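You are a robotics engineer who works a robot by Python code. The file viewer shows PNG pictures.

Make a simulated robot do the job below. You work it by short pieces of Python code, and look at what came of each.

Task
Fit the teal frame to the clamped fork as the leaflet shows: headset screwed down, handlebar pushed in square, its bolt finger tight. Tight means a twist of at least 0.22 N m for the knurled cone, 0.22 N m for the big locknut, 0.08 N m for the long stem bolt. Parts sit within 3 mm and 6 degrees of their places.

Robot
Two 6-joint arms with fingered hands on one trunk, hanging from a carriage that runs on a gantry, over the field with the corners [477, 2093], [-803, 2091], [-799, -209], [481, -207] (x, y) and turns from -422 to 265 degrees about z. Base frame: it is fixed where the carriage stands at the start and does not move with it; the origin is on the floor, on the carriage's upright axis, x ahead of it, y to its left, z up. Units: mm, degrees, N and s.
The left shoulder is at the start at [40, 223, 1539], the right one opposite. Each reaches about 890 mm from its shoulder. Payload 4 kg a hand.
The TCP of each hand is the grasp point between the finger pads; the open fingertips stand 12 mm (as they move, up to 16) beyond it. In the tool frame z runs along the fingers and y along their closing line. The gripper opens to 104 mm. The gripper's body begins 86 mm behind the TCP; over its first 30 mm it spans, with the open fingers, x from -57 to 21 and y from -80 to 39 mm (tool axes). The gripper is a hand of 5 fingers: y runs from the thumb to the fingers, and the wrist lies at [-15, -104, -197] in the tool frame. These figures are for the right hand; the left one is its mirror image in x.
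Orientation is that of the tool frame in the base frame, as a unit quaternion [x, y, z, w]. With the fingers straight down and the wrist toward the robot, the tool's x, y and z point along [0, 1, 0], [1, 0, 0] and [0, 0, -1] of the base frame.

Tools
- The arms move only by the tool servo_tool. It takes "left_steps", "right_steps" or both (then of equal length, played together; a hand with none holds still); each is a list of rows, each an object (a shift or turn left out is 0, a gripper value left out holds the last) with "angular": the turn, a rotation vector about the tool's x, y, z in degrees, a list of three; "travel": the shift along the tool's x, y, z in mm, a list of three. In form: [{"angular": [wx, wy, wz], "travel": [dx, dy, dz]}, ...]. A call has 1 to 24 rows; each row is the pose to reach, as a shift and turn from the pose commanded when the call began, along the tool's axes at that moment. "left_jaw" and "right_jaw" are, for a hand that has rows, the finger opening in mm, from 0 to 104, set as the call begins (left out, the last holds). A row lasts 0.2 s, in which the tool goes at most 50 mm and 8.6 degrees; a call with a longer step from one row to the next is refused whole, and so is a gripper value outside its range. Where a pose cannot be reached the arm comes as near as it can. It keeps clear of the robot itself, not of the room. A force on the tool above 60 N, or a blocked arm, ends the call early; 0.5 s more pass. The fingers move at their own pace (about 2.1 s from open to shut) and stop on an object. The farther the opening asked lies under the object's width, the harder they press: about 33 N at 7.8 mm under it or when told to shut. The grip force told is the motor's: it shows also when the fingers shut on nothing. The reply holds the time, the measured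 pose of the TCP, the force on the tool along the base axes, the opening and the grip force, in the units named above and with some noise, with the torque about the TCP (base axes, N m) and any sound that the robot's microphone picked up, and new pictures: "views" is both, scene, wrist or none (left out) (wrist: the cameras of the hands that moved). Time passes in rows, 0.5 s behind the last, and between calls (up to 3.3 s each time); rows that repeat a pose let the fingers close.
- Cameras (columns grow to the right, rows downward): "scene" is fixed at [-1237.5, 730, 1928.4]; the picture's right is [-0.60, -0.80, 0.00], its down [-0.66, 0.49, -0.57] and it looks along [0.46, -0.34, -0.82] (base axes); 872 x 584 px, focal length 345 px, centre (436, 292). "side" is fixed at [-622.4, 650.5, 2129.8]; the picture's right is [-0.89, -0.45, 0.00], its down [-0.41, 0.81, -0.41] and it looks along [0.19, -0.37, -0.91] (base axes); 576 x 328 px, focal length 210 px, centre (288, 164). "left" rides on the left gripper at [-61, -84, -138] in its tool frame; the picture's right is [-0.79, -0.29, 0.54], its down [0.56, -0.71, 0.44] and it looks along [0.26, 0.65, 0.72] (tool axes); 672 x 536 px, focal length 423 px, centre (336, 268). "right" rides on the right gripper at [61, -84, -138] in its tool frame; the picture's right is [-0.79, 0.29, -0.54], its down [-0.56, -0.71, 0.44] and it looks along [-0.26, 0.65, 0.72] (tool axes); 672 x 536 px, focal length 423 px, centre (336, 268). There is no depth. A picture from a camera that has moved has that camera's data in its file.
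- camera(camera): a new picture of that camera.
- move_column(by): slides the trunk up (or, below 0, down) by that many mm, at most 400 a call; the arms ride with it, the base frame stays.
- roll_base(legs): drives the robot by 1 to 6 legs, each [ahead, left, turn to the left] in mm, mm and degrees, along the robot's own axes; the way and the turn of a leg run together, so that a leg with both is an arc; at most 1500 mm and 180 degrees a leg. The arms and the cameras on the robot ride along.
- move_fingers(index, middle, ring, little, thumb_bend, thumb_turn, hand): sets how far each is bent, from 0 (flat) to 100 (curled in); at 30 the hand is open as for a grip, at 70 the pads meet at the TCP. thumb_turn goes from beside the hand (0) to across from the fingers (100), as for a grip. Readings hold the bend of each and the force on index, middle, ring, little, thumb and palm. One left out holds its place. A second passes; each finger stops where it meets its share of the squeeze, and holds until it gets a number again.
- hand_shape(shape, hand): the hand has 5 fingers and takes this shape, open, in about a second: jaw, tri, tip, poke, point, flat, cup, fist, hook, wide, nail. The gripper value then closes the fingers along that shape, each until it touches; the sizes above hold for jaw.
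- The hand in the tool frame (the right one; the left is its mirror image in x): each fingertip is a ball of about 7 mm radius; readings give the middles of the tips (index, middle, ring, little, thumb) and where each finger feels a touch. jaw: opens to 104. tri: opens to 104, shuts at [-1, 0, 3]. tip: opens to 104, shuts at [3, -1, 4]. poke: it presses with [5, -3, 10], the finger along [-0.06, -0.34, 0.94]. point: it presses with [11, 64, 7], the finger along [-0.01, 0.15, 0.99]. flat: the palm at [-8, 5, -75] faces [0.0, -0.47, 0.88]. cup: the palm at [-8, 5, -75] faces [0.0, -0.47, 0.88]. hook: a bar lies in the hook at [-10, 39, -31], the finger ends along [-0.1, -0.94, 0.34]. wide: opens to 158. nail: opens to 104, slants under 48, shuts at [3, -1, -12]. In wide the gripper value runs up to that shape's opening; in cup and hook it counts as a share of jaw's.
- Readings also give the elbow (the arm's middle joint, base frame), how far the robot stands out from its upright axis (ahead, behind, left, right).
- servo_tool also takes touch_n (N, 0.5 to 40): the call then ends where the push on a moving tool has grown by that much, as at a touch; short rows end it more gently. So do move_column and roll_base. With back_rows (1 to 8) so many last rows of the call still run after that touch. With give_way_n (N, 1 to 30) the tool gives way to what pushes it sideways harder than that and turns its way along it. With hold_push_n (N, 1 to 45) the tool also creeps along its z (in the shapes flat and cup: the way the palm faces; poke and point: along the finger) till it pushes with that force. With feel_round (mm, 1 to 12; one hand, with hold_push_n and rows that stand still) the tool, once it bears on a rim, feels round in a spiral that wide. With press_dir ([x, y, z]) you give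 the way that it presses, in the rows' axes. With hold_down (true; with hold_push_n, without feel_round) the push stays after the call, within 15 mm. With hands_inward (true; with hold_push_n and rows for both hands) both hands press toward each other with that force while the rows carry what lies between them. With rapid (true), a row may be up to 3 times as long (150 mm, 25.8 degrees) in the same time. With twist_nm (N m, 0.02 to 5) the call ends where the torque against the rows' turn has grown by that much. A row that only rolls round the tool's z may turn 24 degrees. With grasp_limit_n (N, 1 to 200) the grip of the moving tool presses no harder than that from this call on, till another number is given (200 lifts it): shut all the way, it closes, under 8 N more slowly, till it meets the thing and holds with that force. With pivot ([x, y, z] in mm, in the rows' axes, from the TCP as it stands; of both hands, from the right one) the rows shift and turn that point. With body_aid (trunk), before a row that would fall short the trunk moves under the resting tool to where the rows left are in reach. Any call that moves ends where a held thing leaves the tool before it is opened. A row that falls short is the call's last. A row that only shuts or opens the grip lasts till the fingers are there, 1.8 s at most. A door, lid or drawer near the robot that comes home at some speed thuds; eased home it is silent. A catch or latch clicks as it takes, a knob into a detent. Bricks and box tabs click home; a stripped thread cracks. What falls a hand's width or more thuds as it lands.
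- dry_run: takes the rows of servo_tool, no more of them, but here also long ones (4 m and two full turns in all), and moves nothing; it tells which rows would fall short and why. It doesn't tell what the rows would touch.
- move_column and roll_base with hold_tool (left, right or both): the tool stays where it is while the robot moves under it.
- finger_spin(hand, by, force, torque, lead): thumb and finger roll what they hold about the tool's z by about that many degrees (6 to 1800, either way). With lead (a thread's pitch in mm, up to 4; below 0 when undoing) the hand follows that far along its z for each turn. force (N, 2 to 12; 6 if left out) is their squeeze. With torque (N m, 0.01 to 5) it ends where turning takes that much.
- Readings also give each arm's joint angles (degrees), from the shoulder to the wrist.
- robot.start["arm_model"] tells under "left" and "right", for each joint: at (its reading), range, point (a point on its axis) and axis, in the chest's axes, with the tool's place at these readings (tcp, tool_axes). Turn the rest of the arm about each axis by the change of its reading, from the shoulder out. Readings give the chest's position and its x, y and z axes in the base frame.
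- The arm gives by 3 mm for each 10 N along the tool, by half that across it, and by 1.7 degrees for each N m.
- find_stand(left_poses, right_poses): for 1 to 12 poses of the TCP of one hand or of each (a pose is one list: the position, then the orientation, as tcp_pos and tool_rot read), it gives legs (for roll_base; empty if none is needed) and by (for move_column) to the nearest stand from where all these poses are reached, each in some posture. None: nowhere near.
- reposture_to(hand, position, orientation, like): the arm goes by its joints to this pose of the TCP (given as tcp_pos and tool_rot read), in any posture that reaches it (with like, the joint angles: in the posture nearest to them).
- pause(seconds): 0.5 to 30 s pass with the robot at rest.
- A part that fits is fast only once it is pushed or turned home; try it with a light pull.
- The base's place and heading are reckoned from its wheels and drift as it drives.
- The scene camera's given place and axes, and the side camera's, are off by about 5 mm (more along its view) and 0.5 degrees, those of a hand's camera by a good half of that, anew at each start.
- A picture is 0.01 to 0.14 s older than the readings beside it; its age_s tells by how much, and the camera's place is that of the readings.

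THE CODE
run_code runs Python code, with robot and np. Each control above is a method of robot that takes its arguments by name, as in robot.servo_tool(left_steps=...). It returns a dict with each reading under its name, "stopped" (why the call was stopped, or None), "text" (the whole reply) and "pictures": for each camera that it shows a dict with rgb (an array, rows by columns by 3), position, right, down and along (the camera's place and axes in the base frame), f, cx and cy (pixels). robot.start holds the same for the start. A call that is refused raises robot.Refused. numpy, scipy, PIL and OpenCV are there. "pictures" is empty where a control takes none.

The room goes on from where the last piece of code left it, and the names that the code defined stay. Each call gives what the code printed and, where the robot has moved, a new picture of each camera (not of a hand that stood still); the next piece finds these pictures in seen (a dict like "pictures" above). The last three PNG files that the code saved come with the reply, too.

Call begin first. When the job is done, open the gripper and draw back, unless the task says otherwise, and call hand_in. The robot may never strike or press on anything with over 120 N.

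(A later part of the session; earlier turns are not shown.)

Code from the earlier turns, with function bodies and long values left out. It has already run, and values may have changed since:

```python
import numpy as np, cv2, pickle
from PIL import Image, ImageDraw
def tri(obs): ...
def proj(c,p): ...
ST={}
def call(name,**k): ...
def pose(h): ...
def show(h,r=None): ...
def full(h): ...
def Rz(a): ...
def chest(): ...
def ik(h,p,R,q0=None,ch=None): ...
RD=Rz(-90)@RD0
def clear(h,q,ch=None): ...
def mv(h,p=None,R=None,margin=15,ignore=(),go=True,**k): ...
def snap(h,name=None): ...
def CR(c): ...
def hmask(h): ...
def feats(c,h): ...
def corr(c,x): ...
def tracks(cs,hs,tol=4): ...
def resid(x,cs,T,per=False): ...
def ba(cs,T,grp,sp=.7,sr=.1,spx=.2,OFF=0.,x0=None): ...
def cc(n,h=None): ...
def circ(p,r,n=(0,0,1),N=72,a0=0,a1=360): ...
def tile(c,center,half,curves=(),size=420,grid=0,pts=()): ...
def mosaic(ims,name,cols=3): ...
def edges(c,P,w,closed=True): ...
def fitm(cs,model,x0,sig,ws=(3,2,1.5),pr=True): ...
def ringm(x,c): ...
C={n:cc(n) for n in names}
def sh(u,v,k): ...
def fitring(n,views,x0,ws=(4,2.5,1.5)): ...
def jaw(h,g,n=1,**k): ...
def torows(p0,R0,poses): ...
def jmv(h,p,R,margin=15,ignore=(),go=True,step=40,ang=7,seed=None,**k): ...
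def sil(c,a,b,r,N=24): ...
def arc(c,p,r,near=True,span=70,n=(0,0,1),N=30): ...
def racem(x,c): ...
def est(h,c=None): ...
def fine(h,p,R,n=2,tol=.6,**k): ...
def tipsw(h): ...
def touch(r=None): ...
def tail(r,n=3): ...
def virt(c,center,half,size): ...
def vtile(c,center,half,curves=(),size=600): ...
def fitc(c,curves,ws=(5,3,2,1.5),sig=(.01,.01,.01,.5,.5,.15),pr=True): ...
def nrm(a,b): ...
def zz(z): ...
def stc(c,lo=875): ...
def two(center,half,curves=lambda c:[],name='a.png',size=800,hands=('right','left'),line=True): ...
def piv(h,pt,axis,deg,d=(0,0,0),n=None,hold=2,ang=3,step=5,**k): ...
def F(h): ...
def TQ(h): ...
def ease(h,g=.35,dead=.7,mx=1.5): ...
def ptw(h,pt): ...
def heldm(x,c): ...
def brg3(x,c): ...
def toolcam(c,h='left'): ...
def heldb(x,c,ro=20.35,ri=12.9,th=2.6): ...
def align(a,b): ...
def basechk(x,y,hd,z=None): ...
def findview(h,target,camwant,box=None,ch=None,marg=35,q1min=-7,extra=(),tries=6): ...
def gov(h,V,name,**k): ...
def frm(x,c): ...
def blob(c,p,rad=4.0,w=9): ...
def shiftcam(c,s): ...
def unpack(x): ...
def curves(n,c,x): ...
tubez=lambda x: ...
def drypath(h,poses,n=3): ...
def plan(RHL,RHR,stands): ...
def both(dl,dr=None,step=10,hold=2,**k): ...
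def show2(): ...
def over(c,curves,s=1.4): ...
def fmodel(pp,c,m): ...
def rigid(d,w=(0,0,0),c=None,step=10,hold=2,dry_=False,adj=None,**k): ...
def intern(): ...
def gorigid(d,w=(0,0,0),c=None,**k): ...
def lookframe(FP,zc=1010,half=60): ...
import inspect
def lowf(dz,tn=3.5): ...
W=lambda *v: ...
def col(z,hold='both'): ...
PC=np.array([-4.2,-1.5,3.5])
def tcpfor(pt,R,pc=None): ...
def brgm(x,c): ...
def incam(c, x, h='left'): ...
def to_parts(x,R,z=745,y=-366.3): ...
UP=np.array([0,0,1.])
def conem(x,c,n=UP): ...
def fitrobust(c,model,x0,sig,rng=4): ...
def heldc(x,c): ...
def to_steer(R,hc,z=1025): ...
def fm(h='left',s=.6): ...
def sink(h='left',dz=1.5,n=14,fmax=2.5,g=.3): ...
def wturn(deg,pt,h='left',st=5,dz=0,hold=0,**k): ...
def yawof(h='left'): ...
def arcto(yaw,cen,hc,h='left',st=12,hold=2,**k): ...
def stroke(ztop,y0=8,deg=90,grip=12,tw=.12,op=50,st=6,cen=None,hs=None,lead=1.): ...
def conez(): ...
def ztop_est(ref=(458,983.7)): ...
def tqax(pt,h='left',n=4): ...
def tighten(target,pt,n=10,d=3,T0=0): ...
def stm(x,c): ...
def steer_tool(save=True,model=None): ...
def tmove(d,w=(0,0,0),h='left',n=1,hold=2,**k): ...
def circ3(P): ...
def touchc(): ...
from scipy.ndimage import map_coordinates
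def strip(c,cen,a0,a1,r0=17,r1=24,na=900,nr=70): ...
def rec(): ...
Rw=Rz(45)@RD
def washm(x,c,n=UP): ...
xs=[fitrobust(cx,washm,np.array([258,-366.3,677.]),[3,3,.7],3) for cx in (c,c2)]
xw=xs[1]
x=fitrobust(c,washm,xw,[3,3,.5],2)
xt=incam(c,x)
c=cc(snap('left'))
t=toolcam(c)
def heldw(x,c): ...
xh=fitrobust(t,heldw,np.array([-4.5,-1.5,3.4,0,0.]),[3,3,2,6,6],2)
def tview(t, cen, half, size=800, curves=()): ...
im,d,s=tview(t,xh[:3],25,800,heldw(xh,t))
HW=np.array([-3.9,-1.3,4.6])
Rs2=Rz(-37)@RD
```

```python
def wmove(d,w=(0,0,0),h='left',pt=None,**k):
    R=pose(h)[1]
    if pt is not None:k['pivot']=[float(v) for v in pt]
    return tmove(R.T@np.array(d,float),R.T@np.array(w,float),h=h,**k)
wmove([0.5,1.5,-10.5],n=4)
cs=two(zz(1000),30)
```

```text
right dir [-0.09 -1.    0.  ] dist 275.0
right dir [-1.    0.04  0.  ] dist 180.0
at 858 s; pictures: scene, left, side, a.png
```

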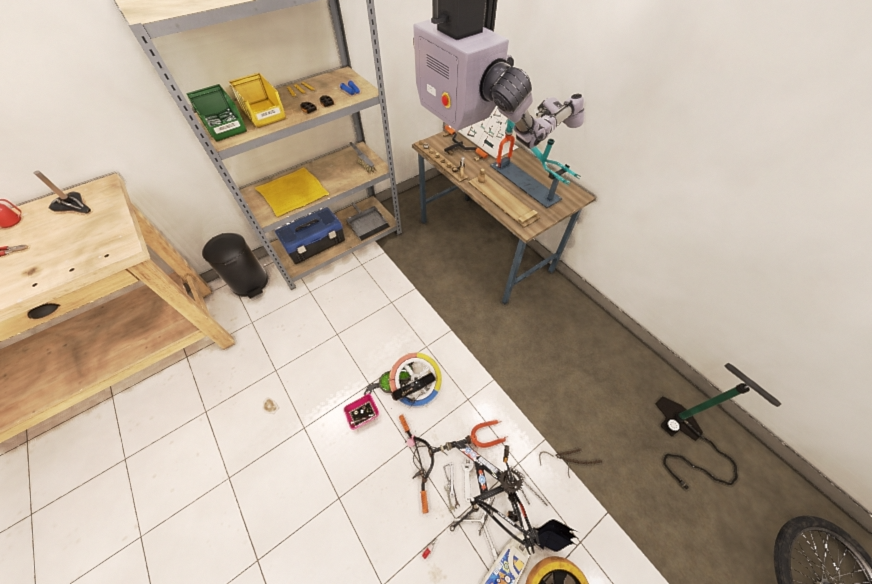

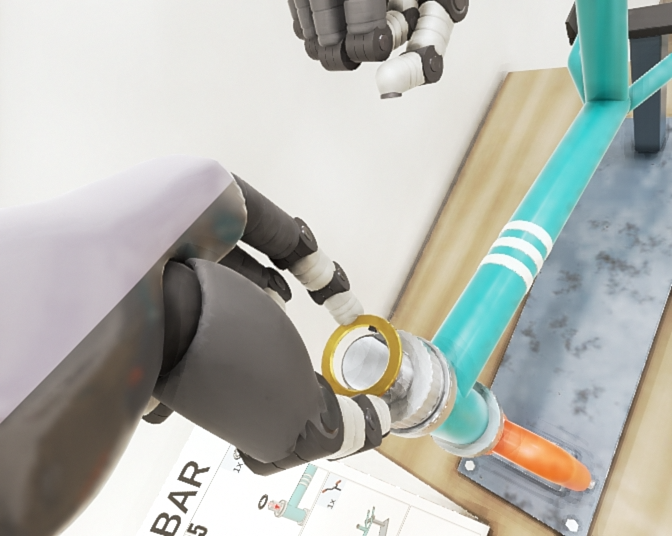

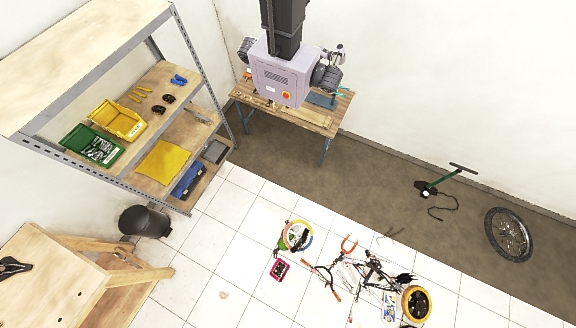

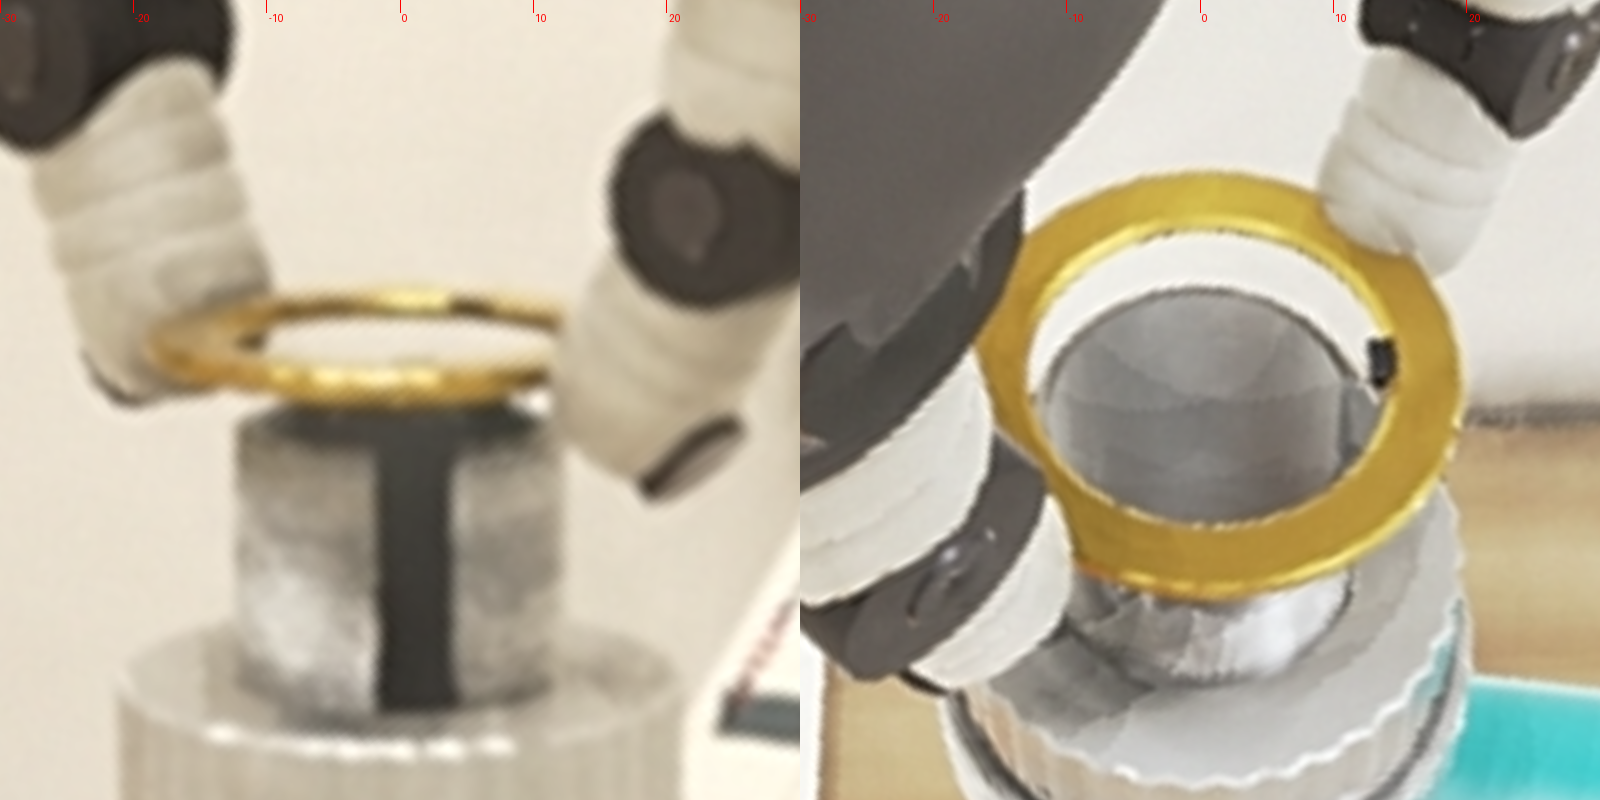

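```python
wmove([0.4,-0.4,-1],n=1)
r=wmove([0,0,-9],n=12,hold=1,touch_n=1.5);show('left')
cs=two(zz(995),30)
```

```text
left p [ -36.2 -636.4 1000.4] F [0.  0.8 0.2] T [ 0.   -0.02 -0.04] gap 27.4 grip 5.6 ff [5.7, 0.0, 0.0, 0.0, 5.7, 0.0] stop None
right dir [-0.09 -1.    0.  ] dist 276.0
right dir [-1.    0.04  0.  ] dist 174.0
at 861 s; pictures: scene, left, side, a.png
```

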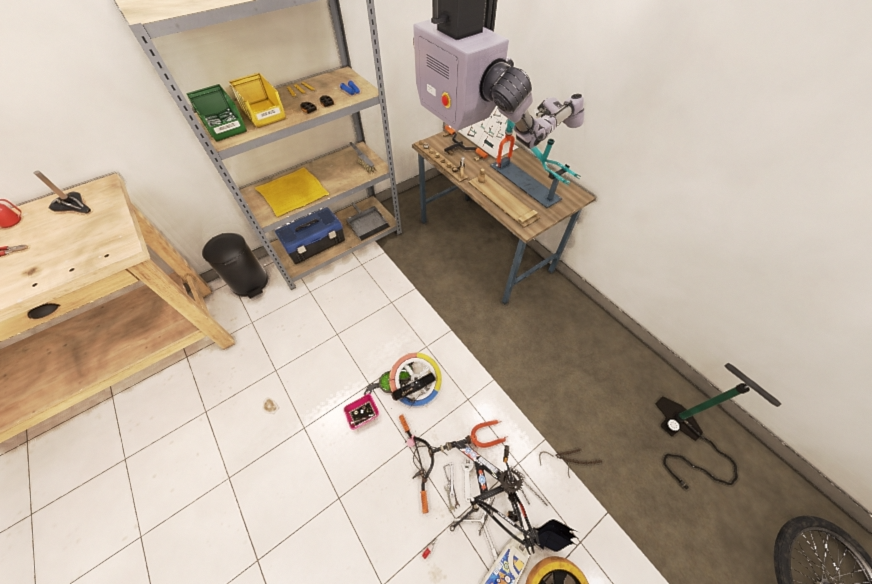

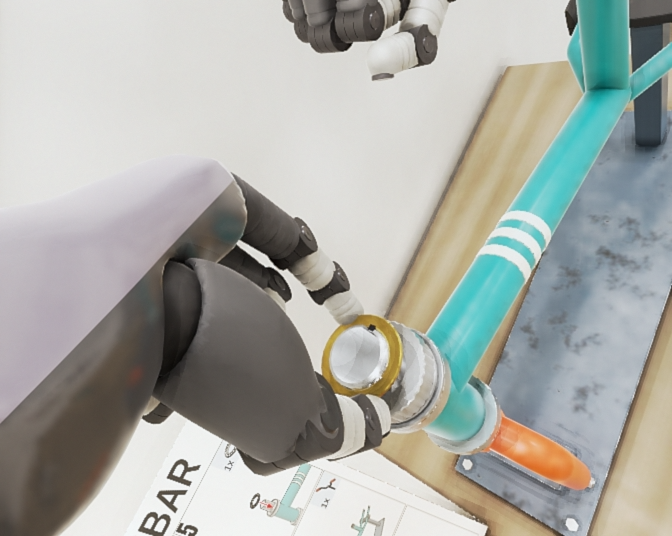

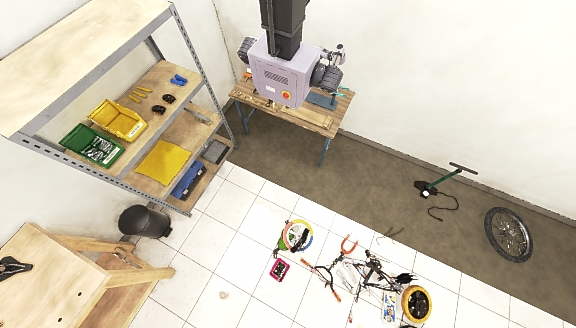

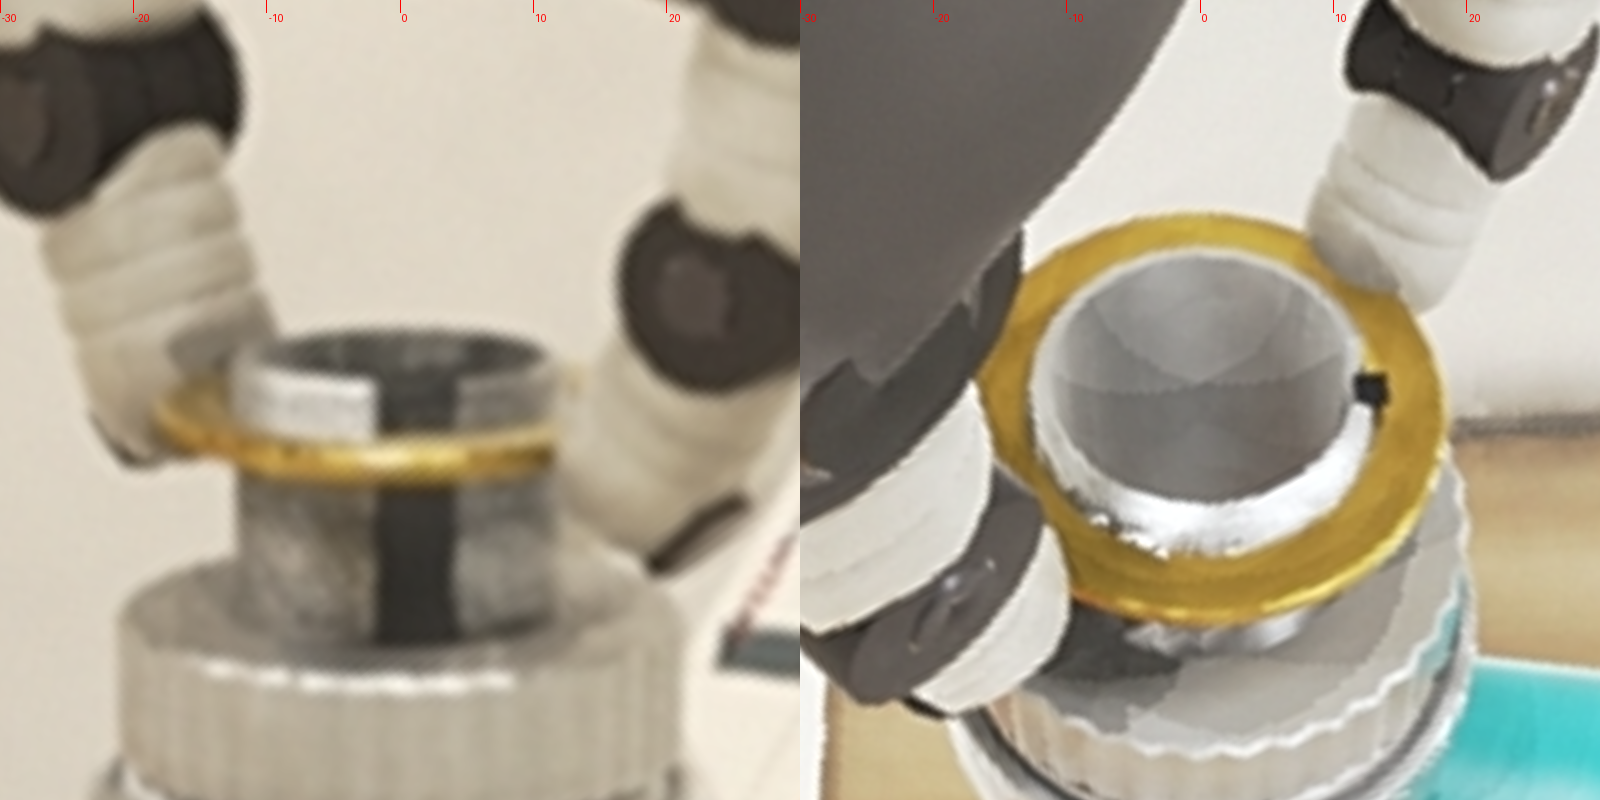

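```python
r=wmove([0,0,-14],n=14,hold=1,touch_n=1.8);show('left')
r=jaw('left',54,3);tail(r)
r=wmove([0,0,45],n=6);
cs=two(zz(985),30)
```

```text
STOP stopped in row 12 (left hand): the force on the tool changed by as much as was asked; the commanded pose now l
left p [ -34.5 -636.8  990.7] F [-0.6 -0.1  2. ] T [0.03 0.03 0.01] gap 27.2 grip 4.9 ff [6.3, 0.0, 0.1, 0.0, 6.2, 0.0] stop stopped in row 12 (left hand): the force on the tool changed by as much as was asked; the commanded pose now lies on the row's line, as far along as the tool got
right dir [-0.09 -1.    0.  ] dist 278.0
right dir [-1.    0.05  0.  ] dist 213.0
at 868 s; pictures: scene, left, side, a.png
```

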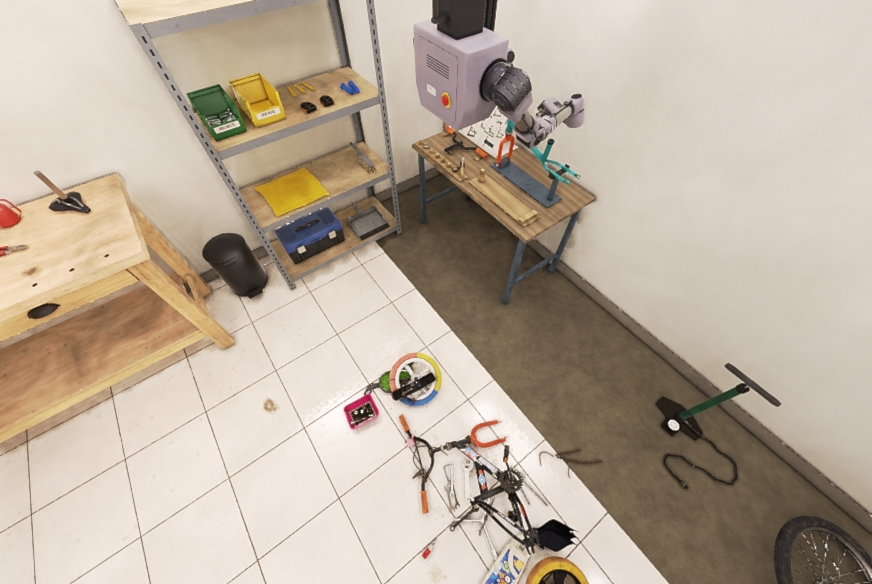

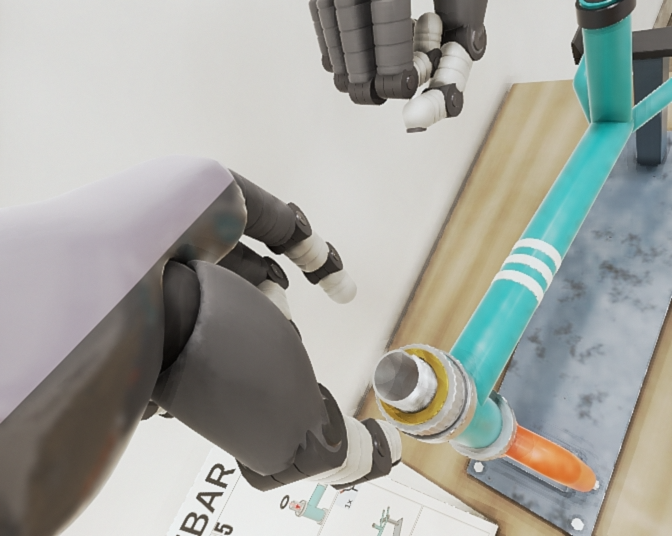

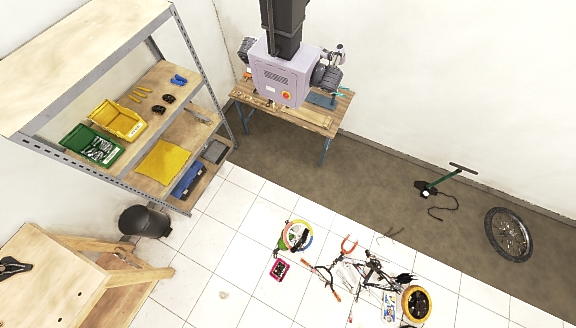

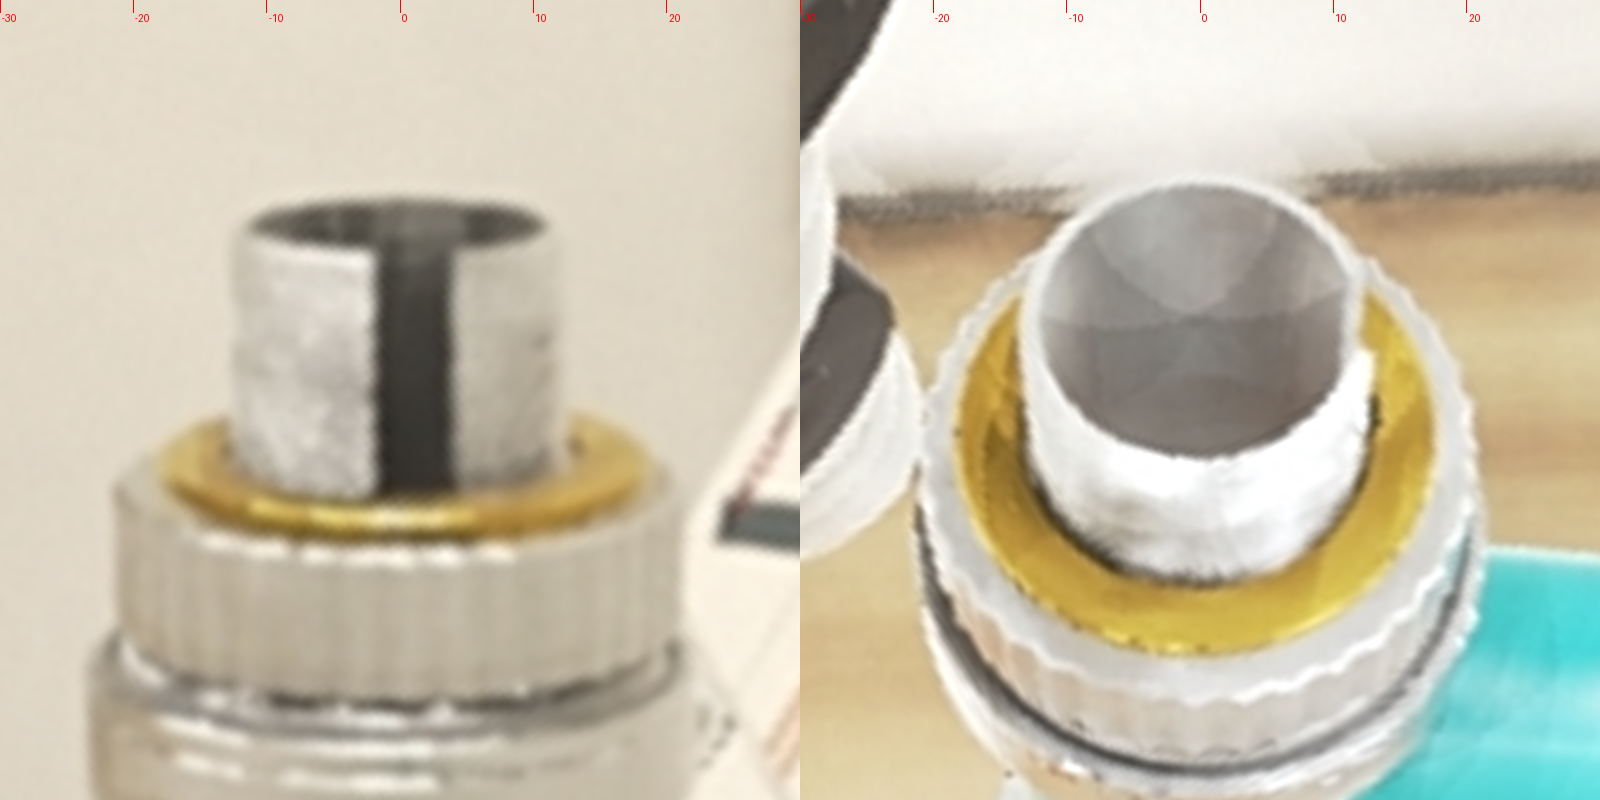

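```python
C['wash_r'],C['wash_l']=cs
for y in (-110,-90,-70,-50,-30,-10,10,30):
    q,e=ik('left',np.array([82,-366,690],float),Rz(y)@RD,None);print(y,q.round(0),round(e,1),{k:(round(v[0]),v[1]) for k,v in clear('left',q).items() if v[0]<70})
mv('left',pose('left')[0]*[1,1,0]+[0,0,1060],pose('left')[1])
mv('left',np.array([120,-580,1055.]),Rz(0)@RD)
jmv('left',np.array([190,-490,880.]),Rz(0)@RD)
jmv('left',np.array([150,-400,770.]),Rz(-25)@RD);call('pause',seconds=.5)
c=cc(snap('left'));C['br_a']=c
vtile(c,np.array([81,-385,685.]),60,[],900).save('a.png')
```

```text
-110 [  -2.   16.    0.   71.   50.  -88. -122.] 0.0 {'bolt': (-10, 11), 'table': (20, 0)}
-90 [  -8.   19.    0.   77.   58.  -76. -106.] 0.0 {'bolt': (-5, 10), 'table': (20, 0)}
-70 [-15.  21.   0.  82.  62. -63. -90.] 0.0 {'bolt': (-6, 10), 'table': (20, 0)}
-50 [-20.  19.   0.  87.  58. -49. -72.] 0.0 {'bolt': (10, 10), 'table': (20, 0)}
-30 [-25.  16.   0.  90.  46. -36. -50.] 0.0 {'bolt': (27, 5), 'table': (20, 0)}
-10 [-27.   9.   0.  90.  23. -27. -20.] 0.0 {'bolt': (24, 5), 'table': (20, 0)}
10 [-27.   4.   0.  84. -12. -21.  23.] 0.0 {'bolt': (20, 5), 'table': (20, 0)}
30 [-26.   0.   0.  79. -42. -26.  64.] 0.0 {'bolt': (14, 5), 'table': (20, 0)}
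mv left [ -35. -638. 1060.] q [  24.   -3.    0.  110.   19. -102.  -27.] ikerr 0.0 {'fork': (36, 0)}
at 873 s; pictures: scene, left, side, a.png
```

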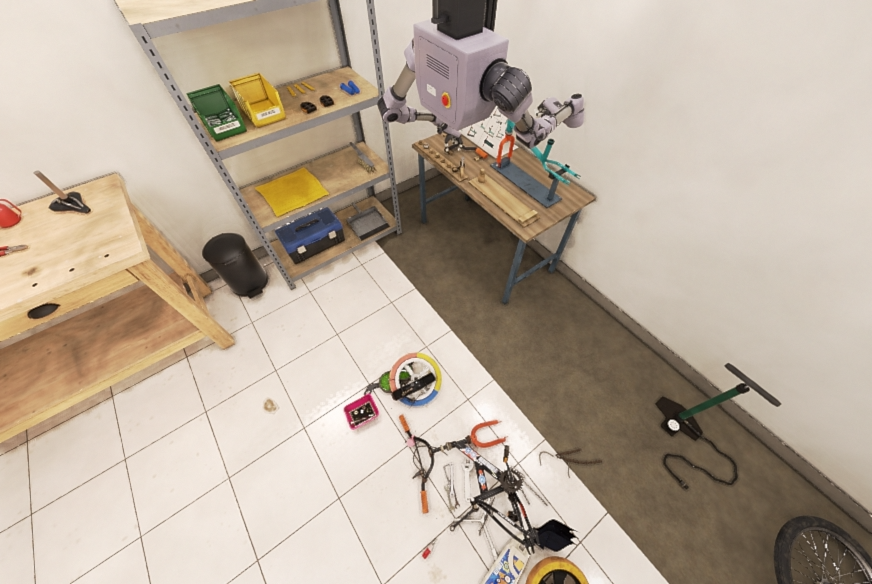

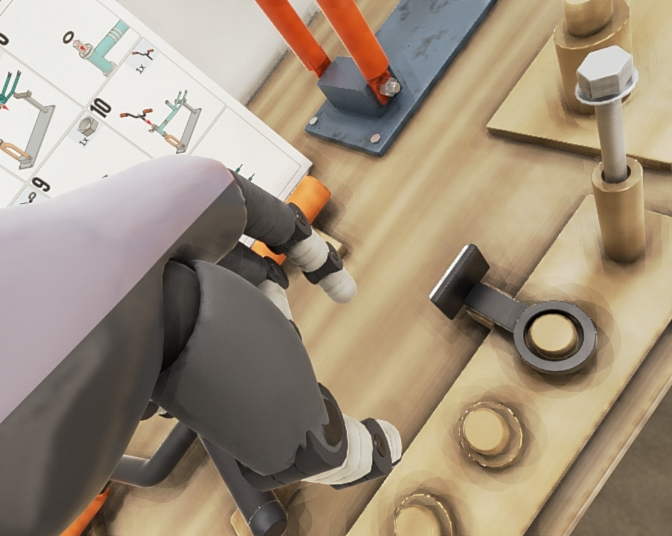

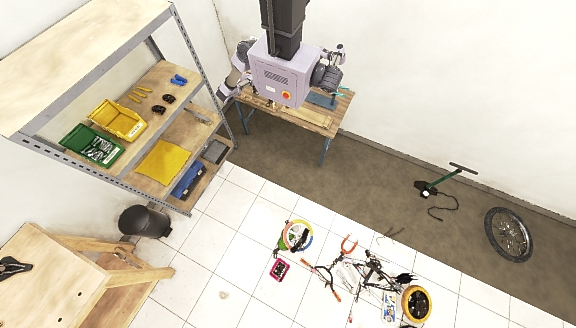

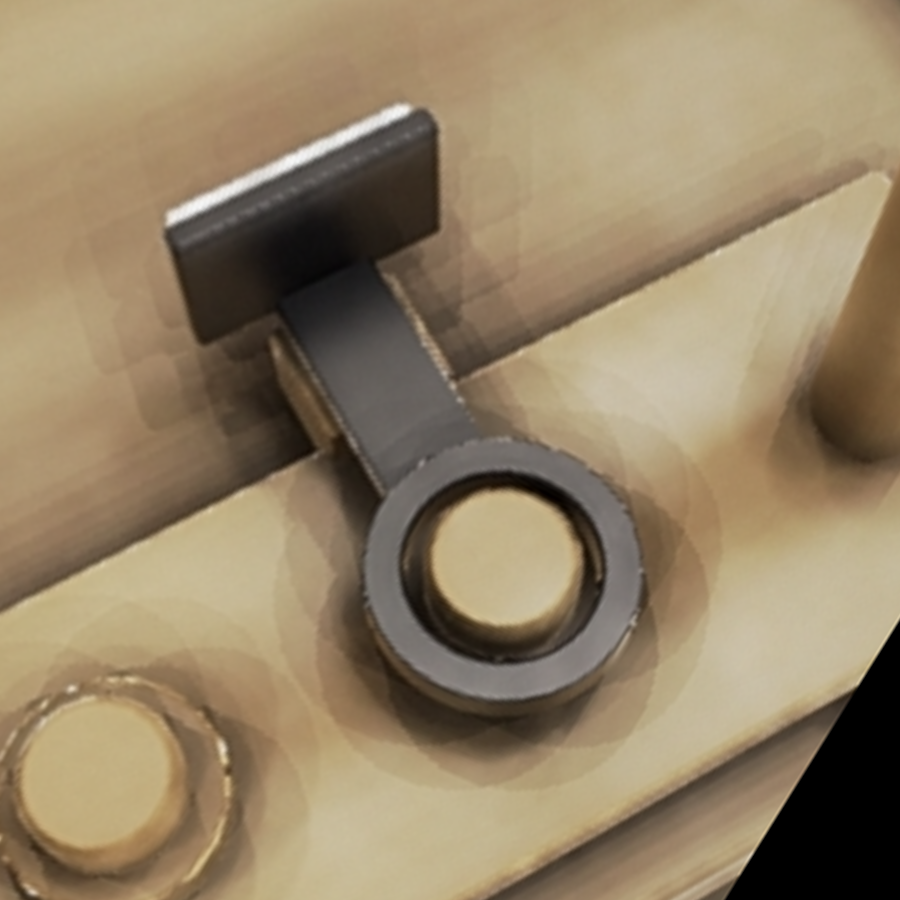

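```python
for nm,p,y in (('br_b',[140,-425,760.],-88),('br_c',[160,-400,760.],25)):
    jmv('left',np.array(p),Rz(y)@RD);call('pause',seconds=.5);C[nm]=cc(snap('left'))
    print(C[nm]['position'])
mosaic([vtile(C[n],np.array([81,-388,690.]),50,[],800) for n in('br_b','br_c')],'a.png',2)
```

```text
[ 220.48 -363.54  899.34]
jmv left [ 160. -400.  760.] q [-27.  14.   0.  96. -13. -37.  43.] {'table': (39, 0)}  zmin 722
[  70.07 -349.15  897.74]
at 881 s; pictures: scene, left, side, a.png
```

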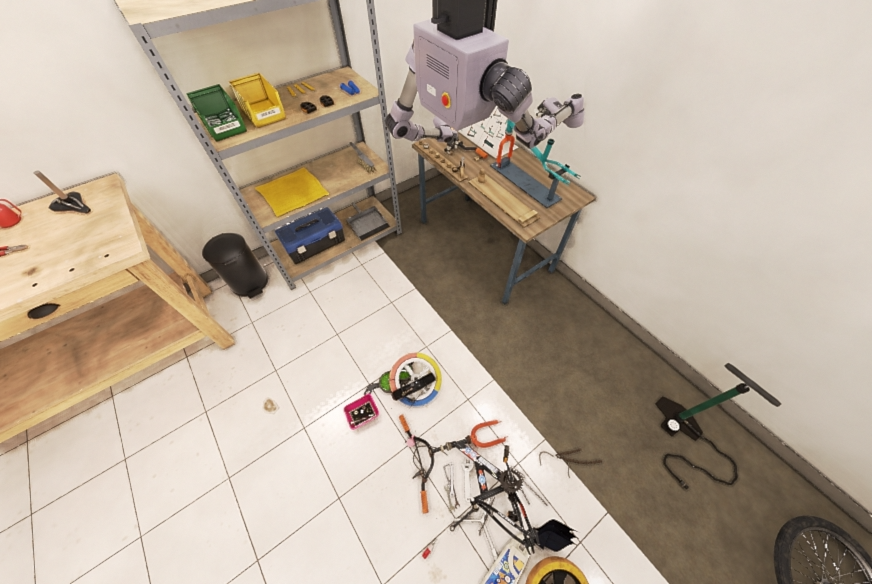

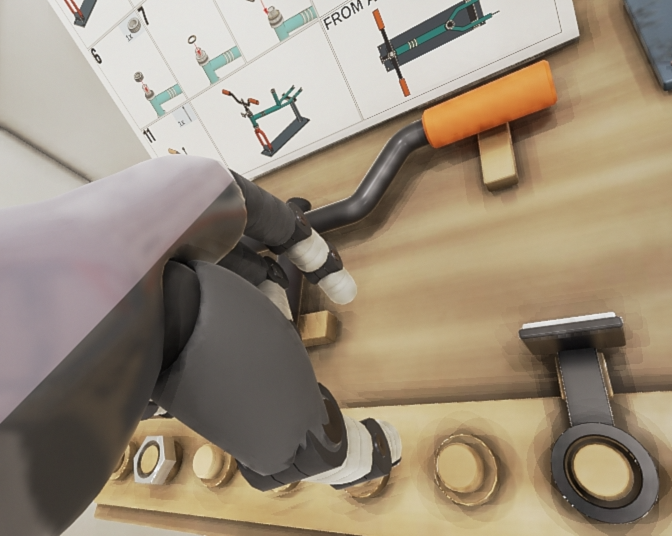

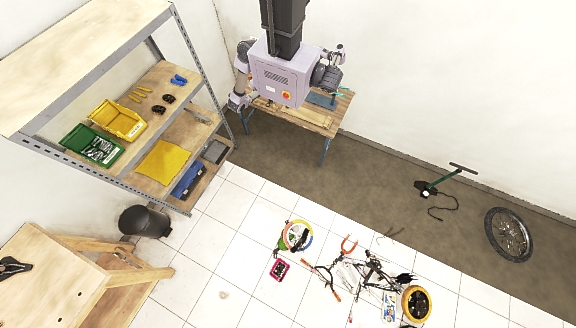

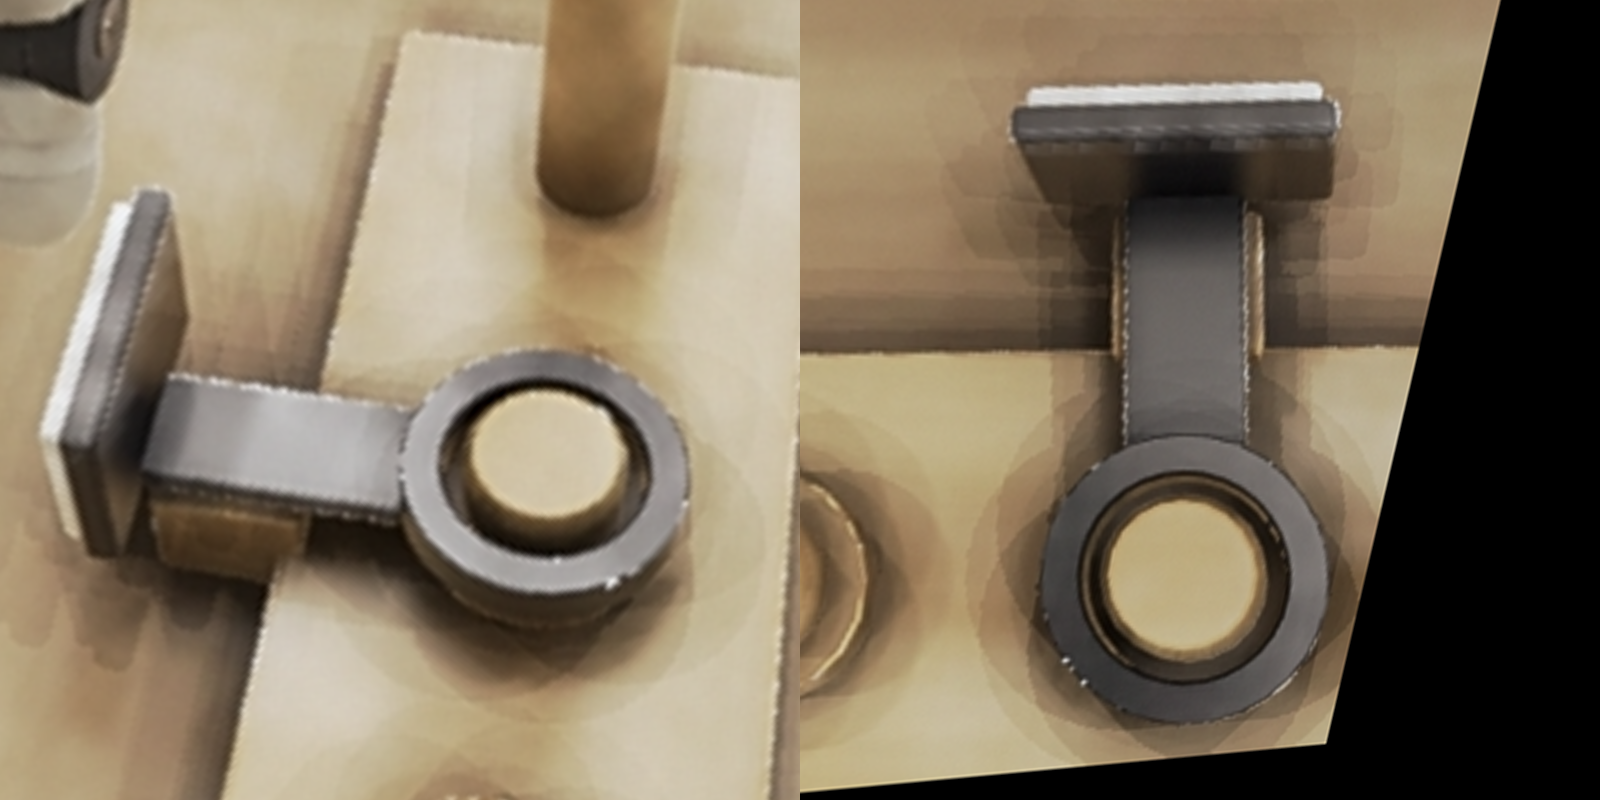

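```python
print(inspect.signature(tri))
vb=vtile(C['br_b'],np.array([81,-388,690.]),50,[],800).v;vc=vtile(C['br_c'],np.array([81,-388,690.]),50,[],800).v
def ray(c,u,v):
    d=np.array(c['along'])+np.array(c['right'])*(u-c['cx'])/c['f']+np.array(c['down'])*(v-c['cy'])/c['f'];return np.array(c['position']),d/np.linalg.norm(d)
def tri2(obs):
    A=np.zeros((3,3));b=np.zeros(3);Ls=[ray(c,*uv) for c,uv in obs]
    for o,d in Ls: M_=np.eye(3)-np.outer(d,d);A+=M_;b+=M_@o
    x=np.linalg.solve(A,b);return x,max(np.linalg.norm(np.cross(x-o,d)) for o,d in Ls)
for nm,a,b in (('top+x',(95,448),(215,138)),('top-x',(167,192),(535,135)),('top+x out',(62,445),(215,108)),('bot+x',(115,555),(250,200)),('bot-x',(188,320),(532,197)),('ring',(545,470),(385,578)),('arm+x',(143,470),(328,200)),('arm-x',(172,377),(443,200)),('white+x',(42,437),(230,88))):
    print(nm,*tri2([(vb,a),(vc,b)]))
def brm(x,c): return [arc(c,x[:3],18.2,False,70,n=UP),arc(c,x[:3],13.2,True,80,n=UP),arc(c,x[:3],13.2,False,80,n=UP)]
xr=fitm([C['br_a'],C['br_b'],C['br_c']],brm,np.array([81,-366,686.]),[3,3,3],(8,5,3,2))
```

```text
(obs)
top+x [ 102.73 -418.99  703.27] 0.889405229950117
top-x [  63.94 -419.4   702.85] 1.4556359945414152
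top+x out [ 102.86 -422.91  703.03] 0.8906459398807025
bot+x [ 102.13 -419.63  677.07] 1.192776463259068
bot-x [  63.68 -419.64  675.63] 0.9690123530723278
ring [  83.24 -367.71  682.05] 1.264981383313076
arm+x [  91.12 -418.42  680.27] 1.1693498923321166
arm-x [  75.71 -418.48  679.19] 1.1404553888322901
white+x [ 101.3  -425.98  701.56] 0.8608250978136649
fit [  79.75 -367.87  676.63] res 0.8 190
at 881 s; pictures: none, as the robot has not moved
```

```python
Rr=Rz(-40)@RD
mv('left',np.array([150,-385,770.]),Rz(-10)@RD)
mv('left',tcpfor([120,-367,745],Rr),Rr)
mv('left',tcpfor([82.5,-367,715],Rr),Rr,margin=12);call('pause',seconds=.5);full('left')
c=cc(snap('left'));x=fitrobust(c,brm,np.array([82.5,-367,682.5]),[3,3,.7],3);xt=incam(c,x);print(xt)
vtile(c,x,40,brm(x,c),700).save('a.png')
```

```text
mv left [  85. -371.  718.] q [-25.  20.   0.  95.  51. -44. -56.] ikerr 0.0 {'bolt': (24, 10)} 
left p [  84.1 -371.2  718.8] F [ 0.2 -0.2 -0.9] T [ 0.01 -0.03 -0.01] gap 54.8 grip 0.1 ff [0.1, 0.0, 0.1, 0.0, 0.0, 0.1] stop None
  axes x [ 0.77 -0.64 -0.01] y [-0.64 -0.77  0.01] z [-0.01 -0.   -1.  ] q [-24.7, 20.0, 0.0, 95.0, 52.1, -44.3, -56.7] elbow [111.5, -30.8, 1081.5]
  tips [[-9.2, 33.1, 4.0], [9.6, -3.7, -47.0], [25.9, -6.9, -54.6], [41.6, -10.0, -62.7], [-0.6, -34.7, 2.7]] bend [49.0, 93.0, 95.0, 96.0, 51.0, 100.0]
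best [  82.57 -377.62  670.31] (0.47, 88)
[ 2.69  6.31 48.23]
at 886 s; pictures: scene, left, side, a.png
```

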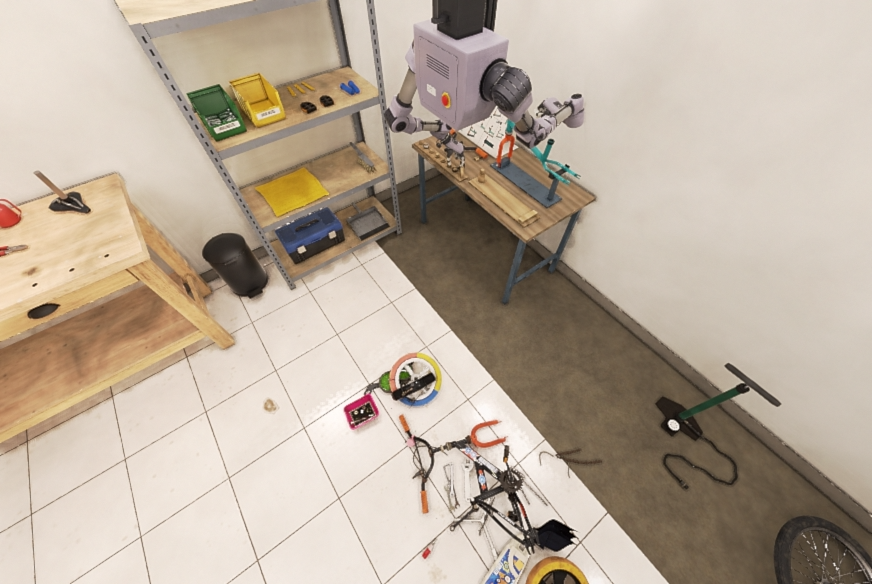

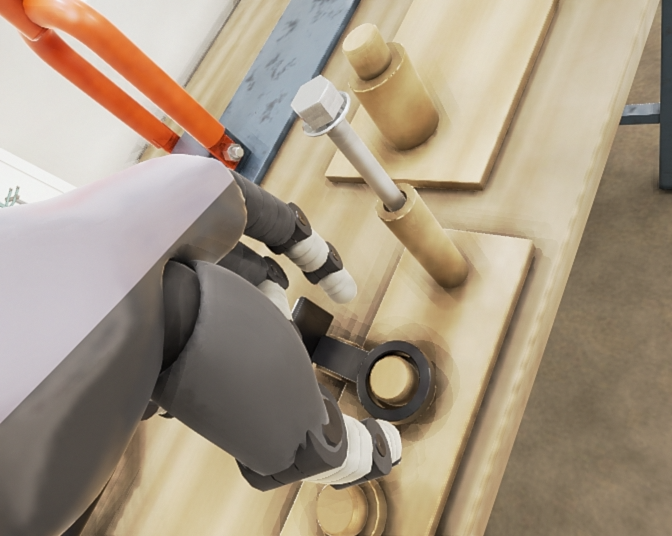

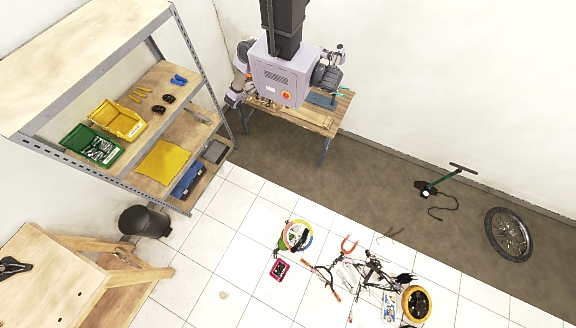

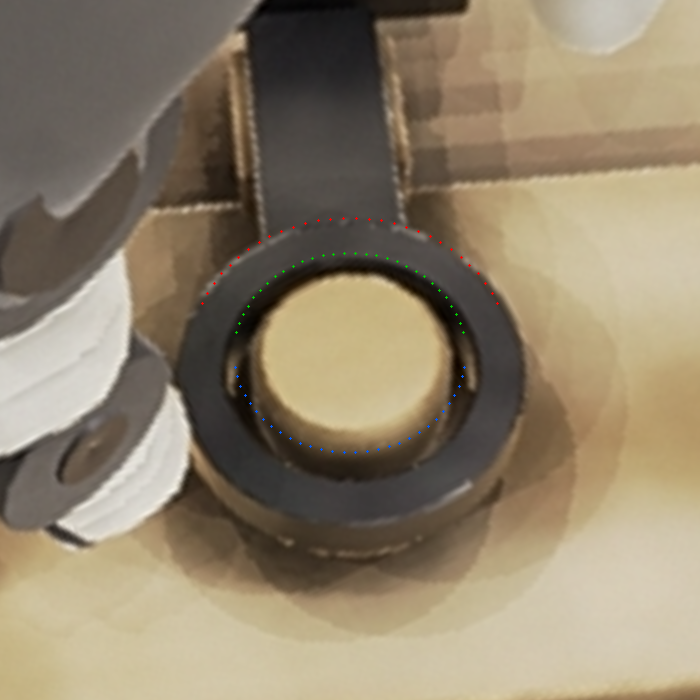

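```python
def hitz(c,u,v,z):
    o,d=ray(c,u,v);return o+d*(z-o[2])/d[2]
v=vtile(c,x,40,[],700).v;xr=hitz(v,351.5,367,682.5);xt=incam(c,xr);print(xr,xt)
def fitxy(c,model,x0,sig=3):
    z=x0[2];x=fitm([c],lambda x,c:model(np.r_[x[:2],z],c),np.array(x0[:2]),[sig,sig],(3,2,1.5));return np.r_[x,z]
xr=fitxy(c,brm,xr);xt=incam(c,xr);print(xr,xt)
r=tmove([xt[0]-PC[0],xt[1]-PC[1],15],n=4,touch_n=2);show('left')
r=tmove([0,0,xt[2]-15+0.5],n=10,touch_n=1.8);show('left')
c=cc(snap('left'));x2=fitxy(c,brm,xr);xt=incam(c,x2);print(x2,xt)
vtile(c,x2,40,brm(x2,c),700).save('a.png')
```

```text
[  83.32 -368.43  682.5 ] [-2.73 -1.17 36.06]
fit [  83.1  -368.77] res 0.59 87
[  83.1  -368.77  682.5 ] [-2.69 -0.77 36.06]
left p [  84.6 -372.8  703.3] F [ 0.6  0.3 -0.7] T [ 0.    0.02 -0.04] gap 54.8 grip 0.0 ff [0.0, 0.1, 0.0, 0.0, 0.0, 0.0] stop None
STOP stopped in row 12 (left hand): the force on the tool changed by as much as was asked; the commanded pose now l
left p [  84.4 -372.5  681.2] F [-0.2  0.7  0.8] T [ 0.   -0.03 -0.01] gap 55.3 grip 0.1 ff [0.1, 0.1, 0.0, 0.1, 0.5, 0.0] stop stopped in row 12 (left hand): the force on the tool changed by as much as was asked; the commanded pose now lies on the row's line, as far along as the tool got
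fit [  83.76 -369.2 ] res 0.49 75
[  83.76 -369.2   682.5 ] [-3.8  -1.83 -0.6 ]
at 890 s; pictures: scene, left, side, a.png
```

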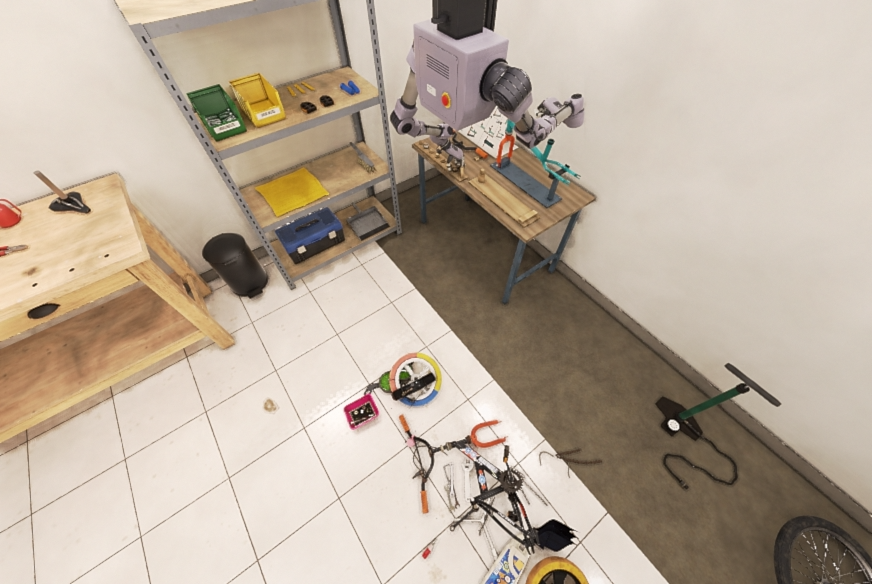

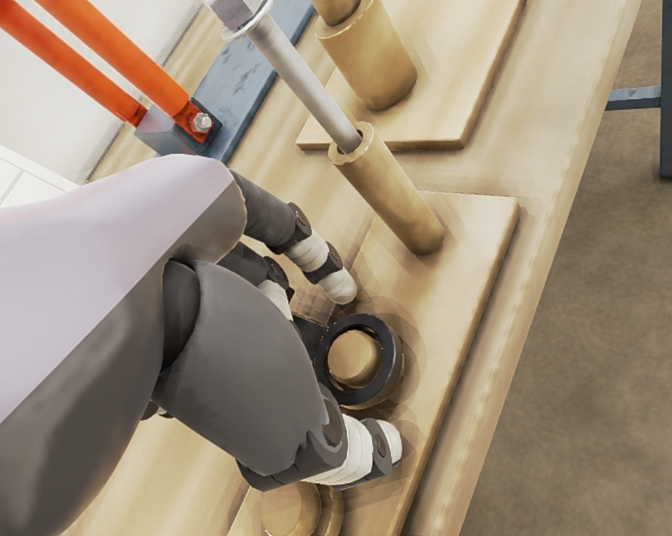

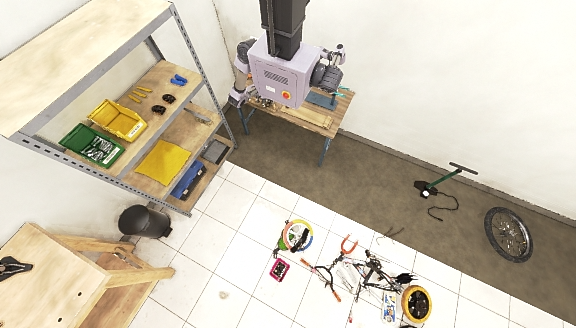

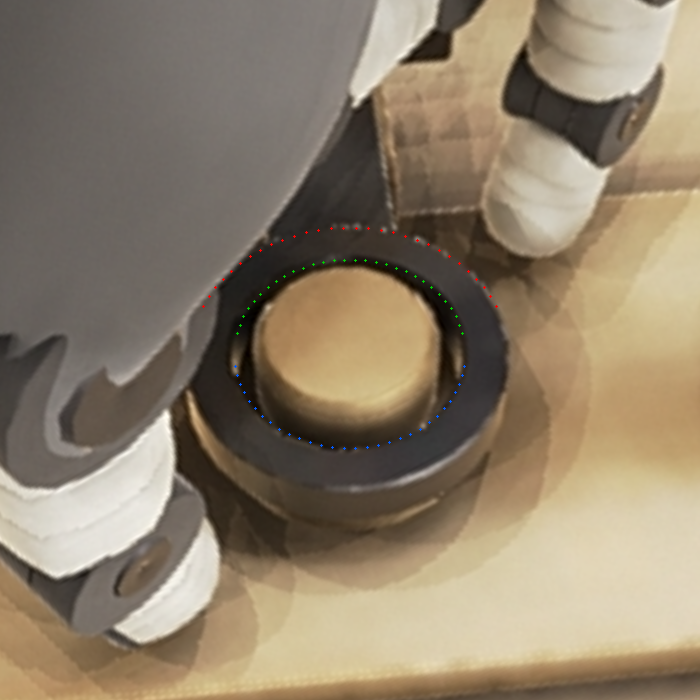

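```python
tmove([0,0,-1.2])
jaw('left',10,4,grasp_limit_n=12);full('left');print(ST['left_touch'])
r=tmove([0,0,-20],n=8,hold=1,touch_n=3);show('left')
c=cc(snap('left'));vtile(c,ptw('left',[-4,-1.5,0]),45,[],700).save('a.png')
```

```text
left p [  84.5 -373.4  682.5] F [-0.1  0.3  0.2] T [ 0.   -0.02 -0.03] gap 29.7 grip 11.5 ff [11.9, 0.0, 0.0, 0.1, 11.9, 0.0] stop None
  axes x [ 0.77 -0.64 -0.01] y [-0.64 -0.77  0.01] z [-0.01 -0.   -1.  ] q [-20.6, 17.9, 0.0, 85.8, 55.4, -42.1, -64.1] elbow [96.3, -51.6, 1068.3]
  tips [[-7.2, 19.9, 4.4], [9.8, -4.2, -56.8], [27.0, -5.6, -64.0], [42.2, -8.3, -68.8], [1.0, -25.1, 2.3]] bend [60.0, 99.0, 100.0, 100.0, 57.0, 100.0]
[[-6.2, 15.9, 3.7], None, None, None, [0.2, -20.0, 2.8]]
left p [  84.8 -372.8  702.1] F [ 0.4  0.1 -0.1] T [-0.01  0.01 -0.01] gap 29.6 grip 12.0 ff [11.8, 0.0, 0.0, 0.0, 11.9, 0.0] stop None
at 895 s; pictures: scene, left, side, a.png
```

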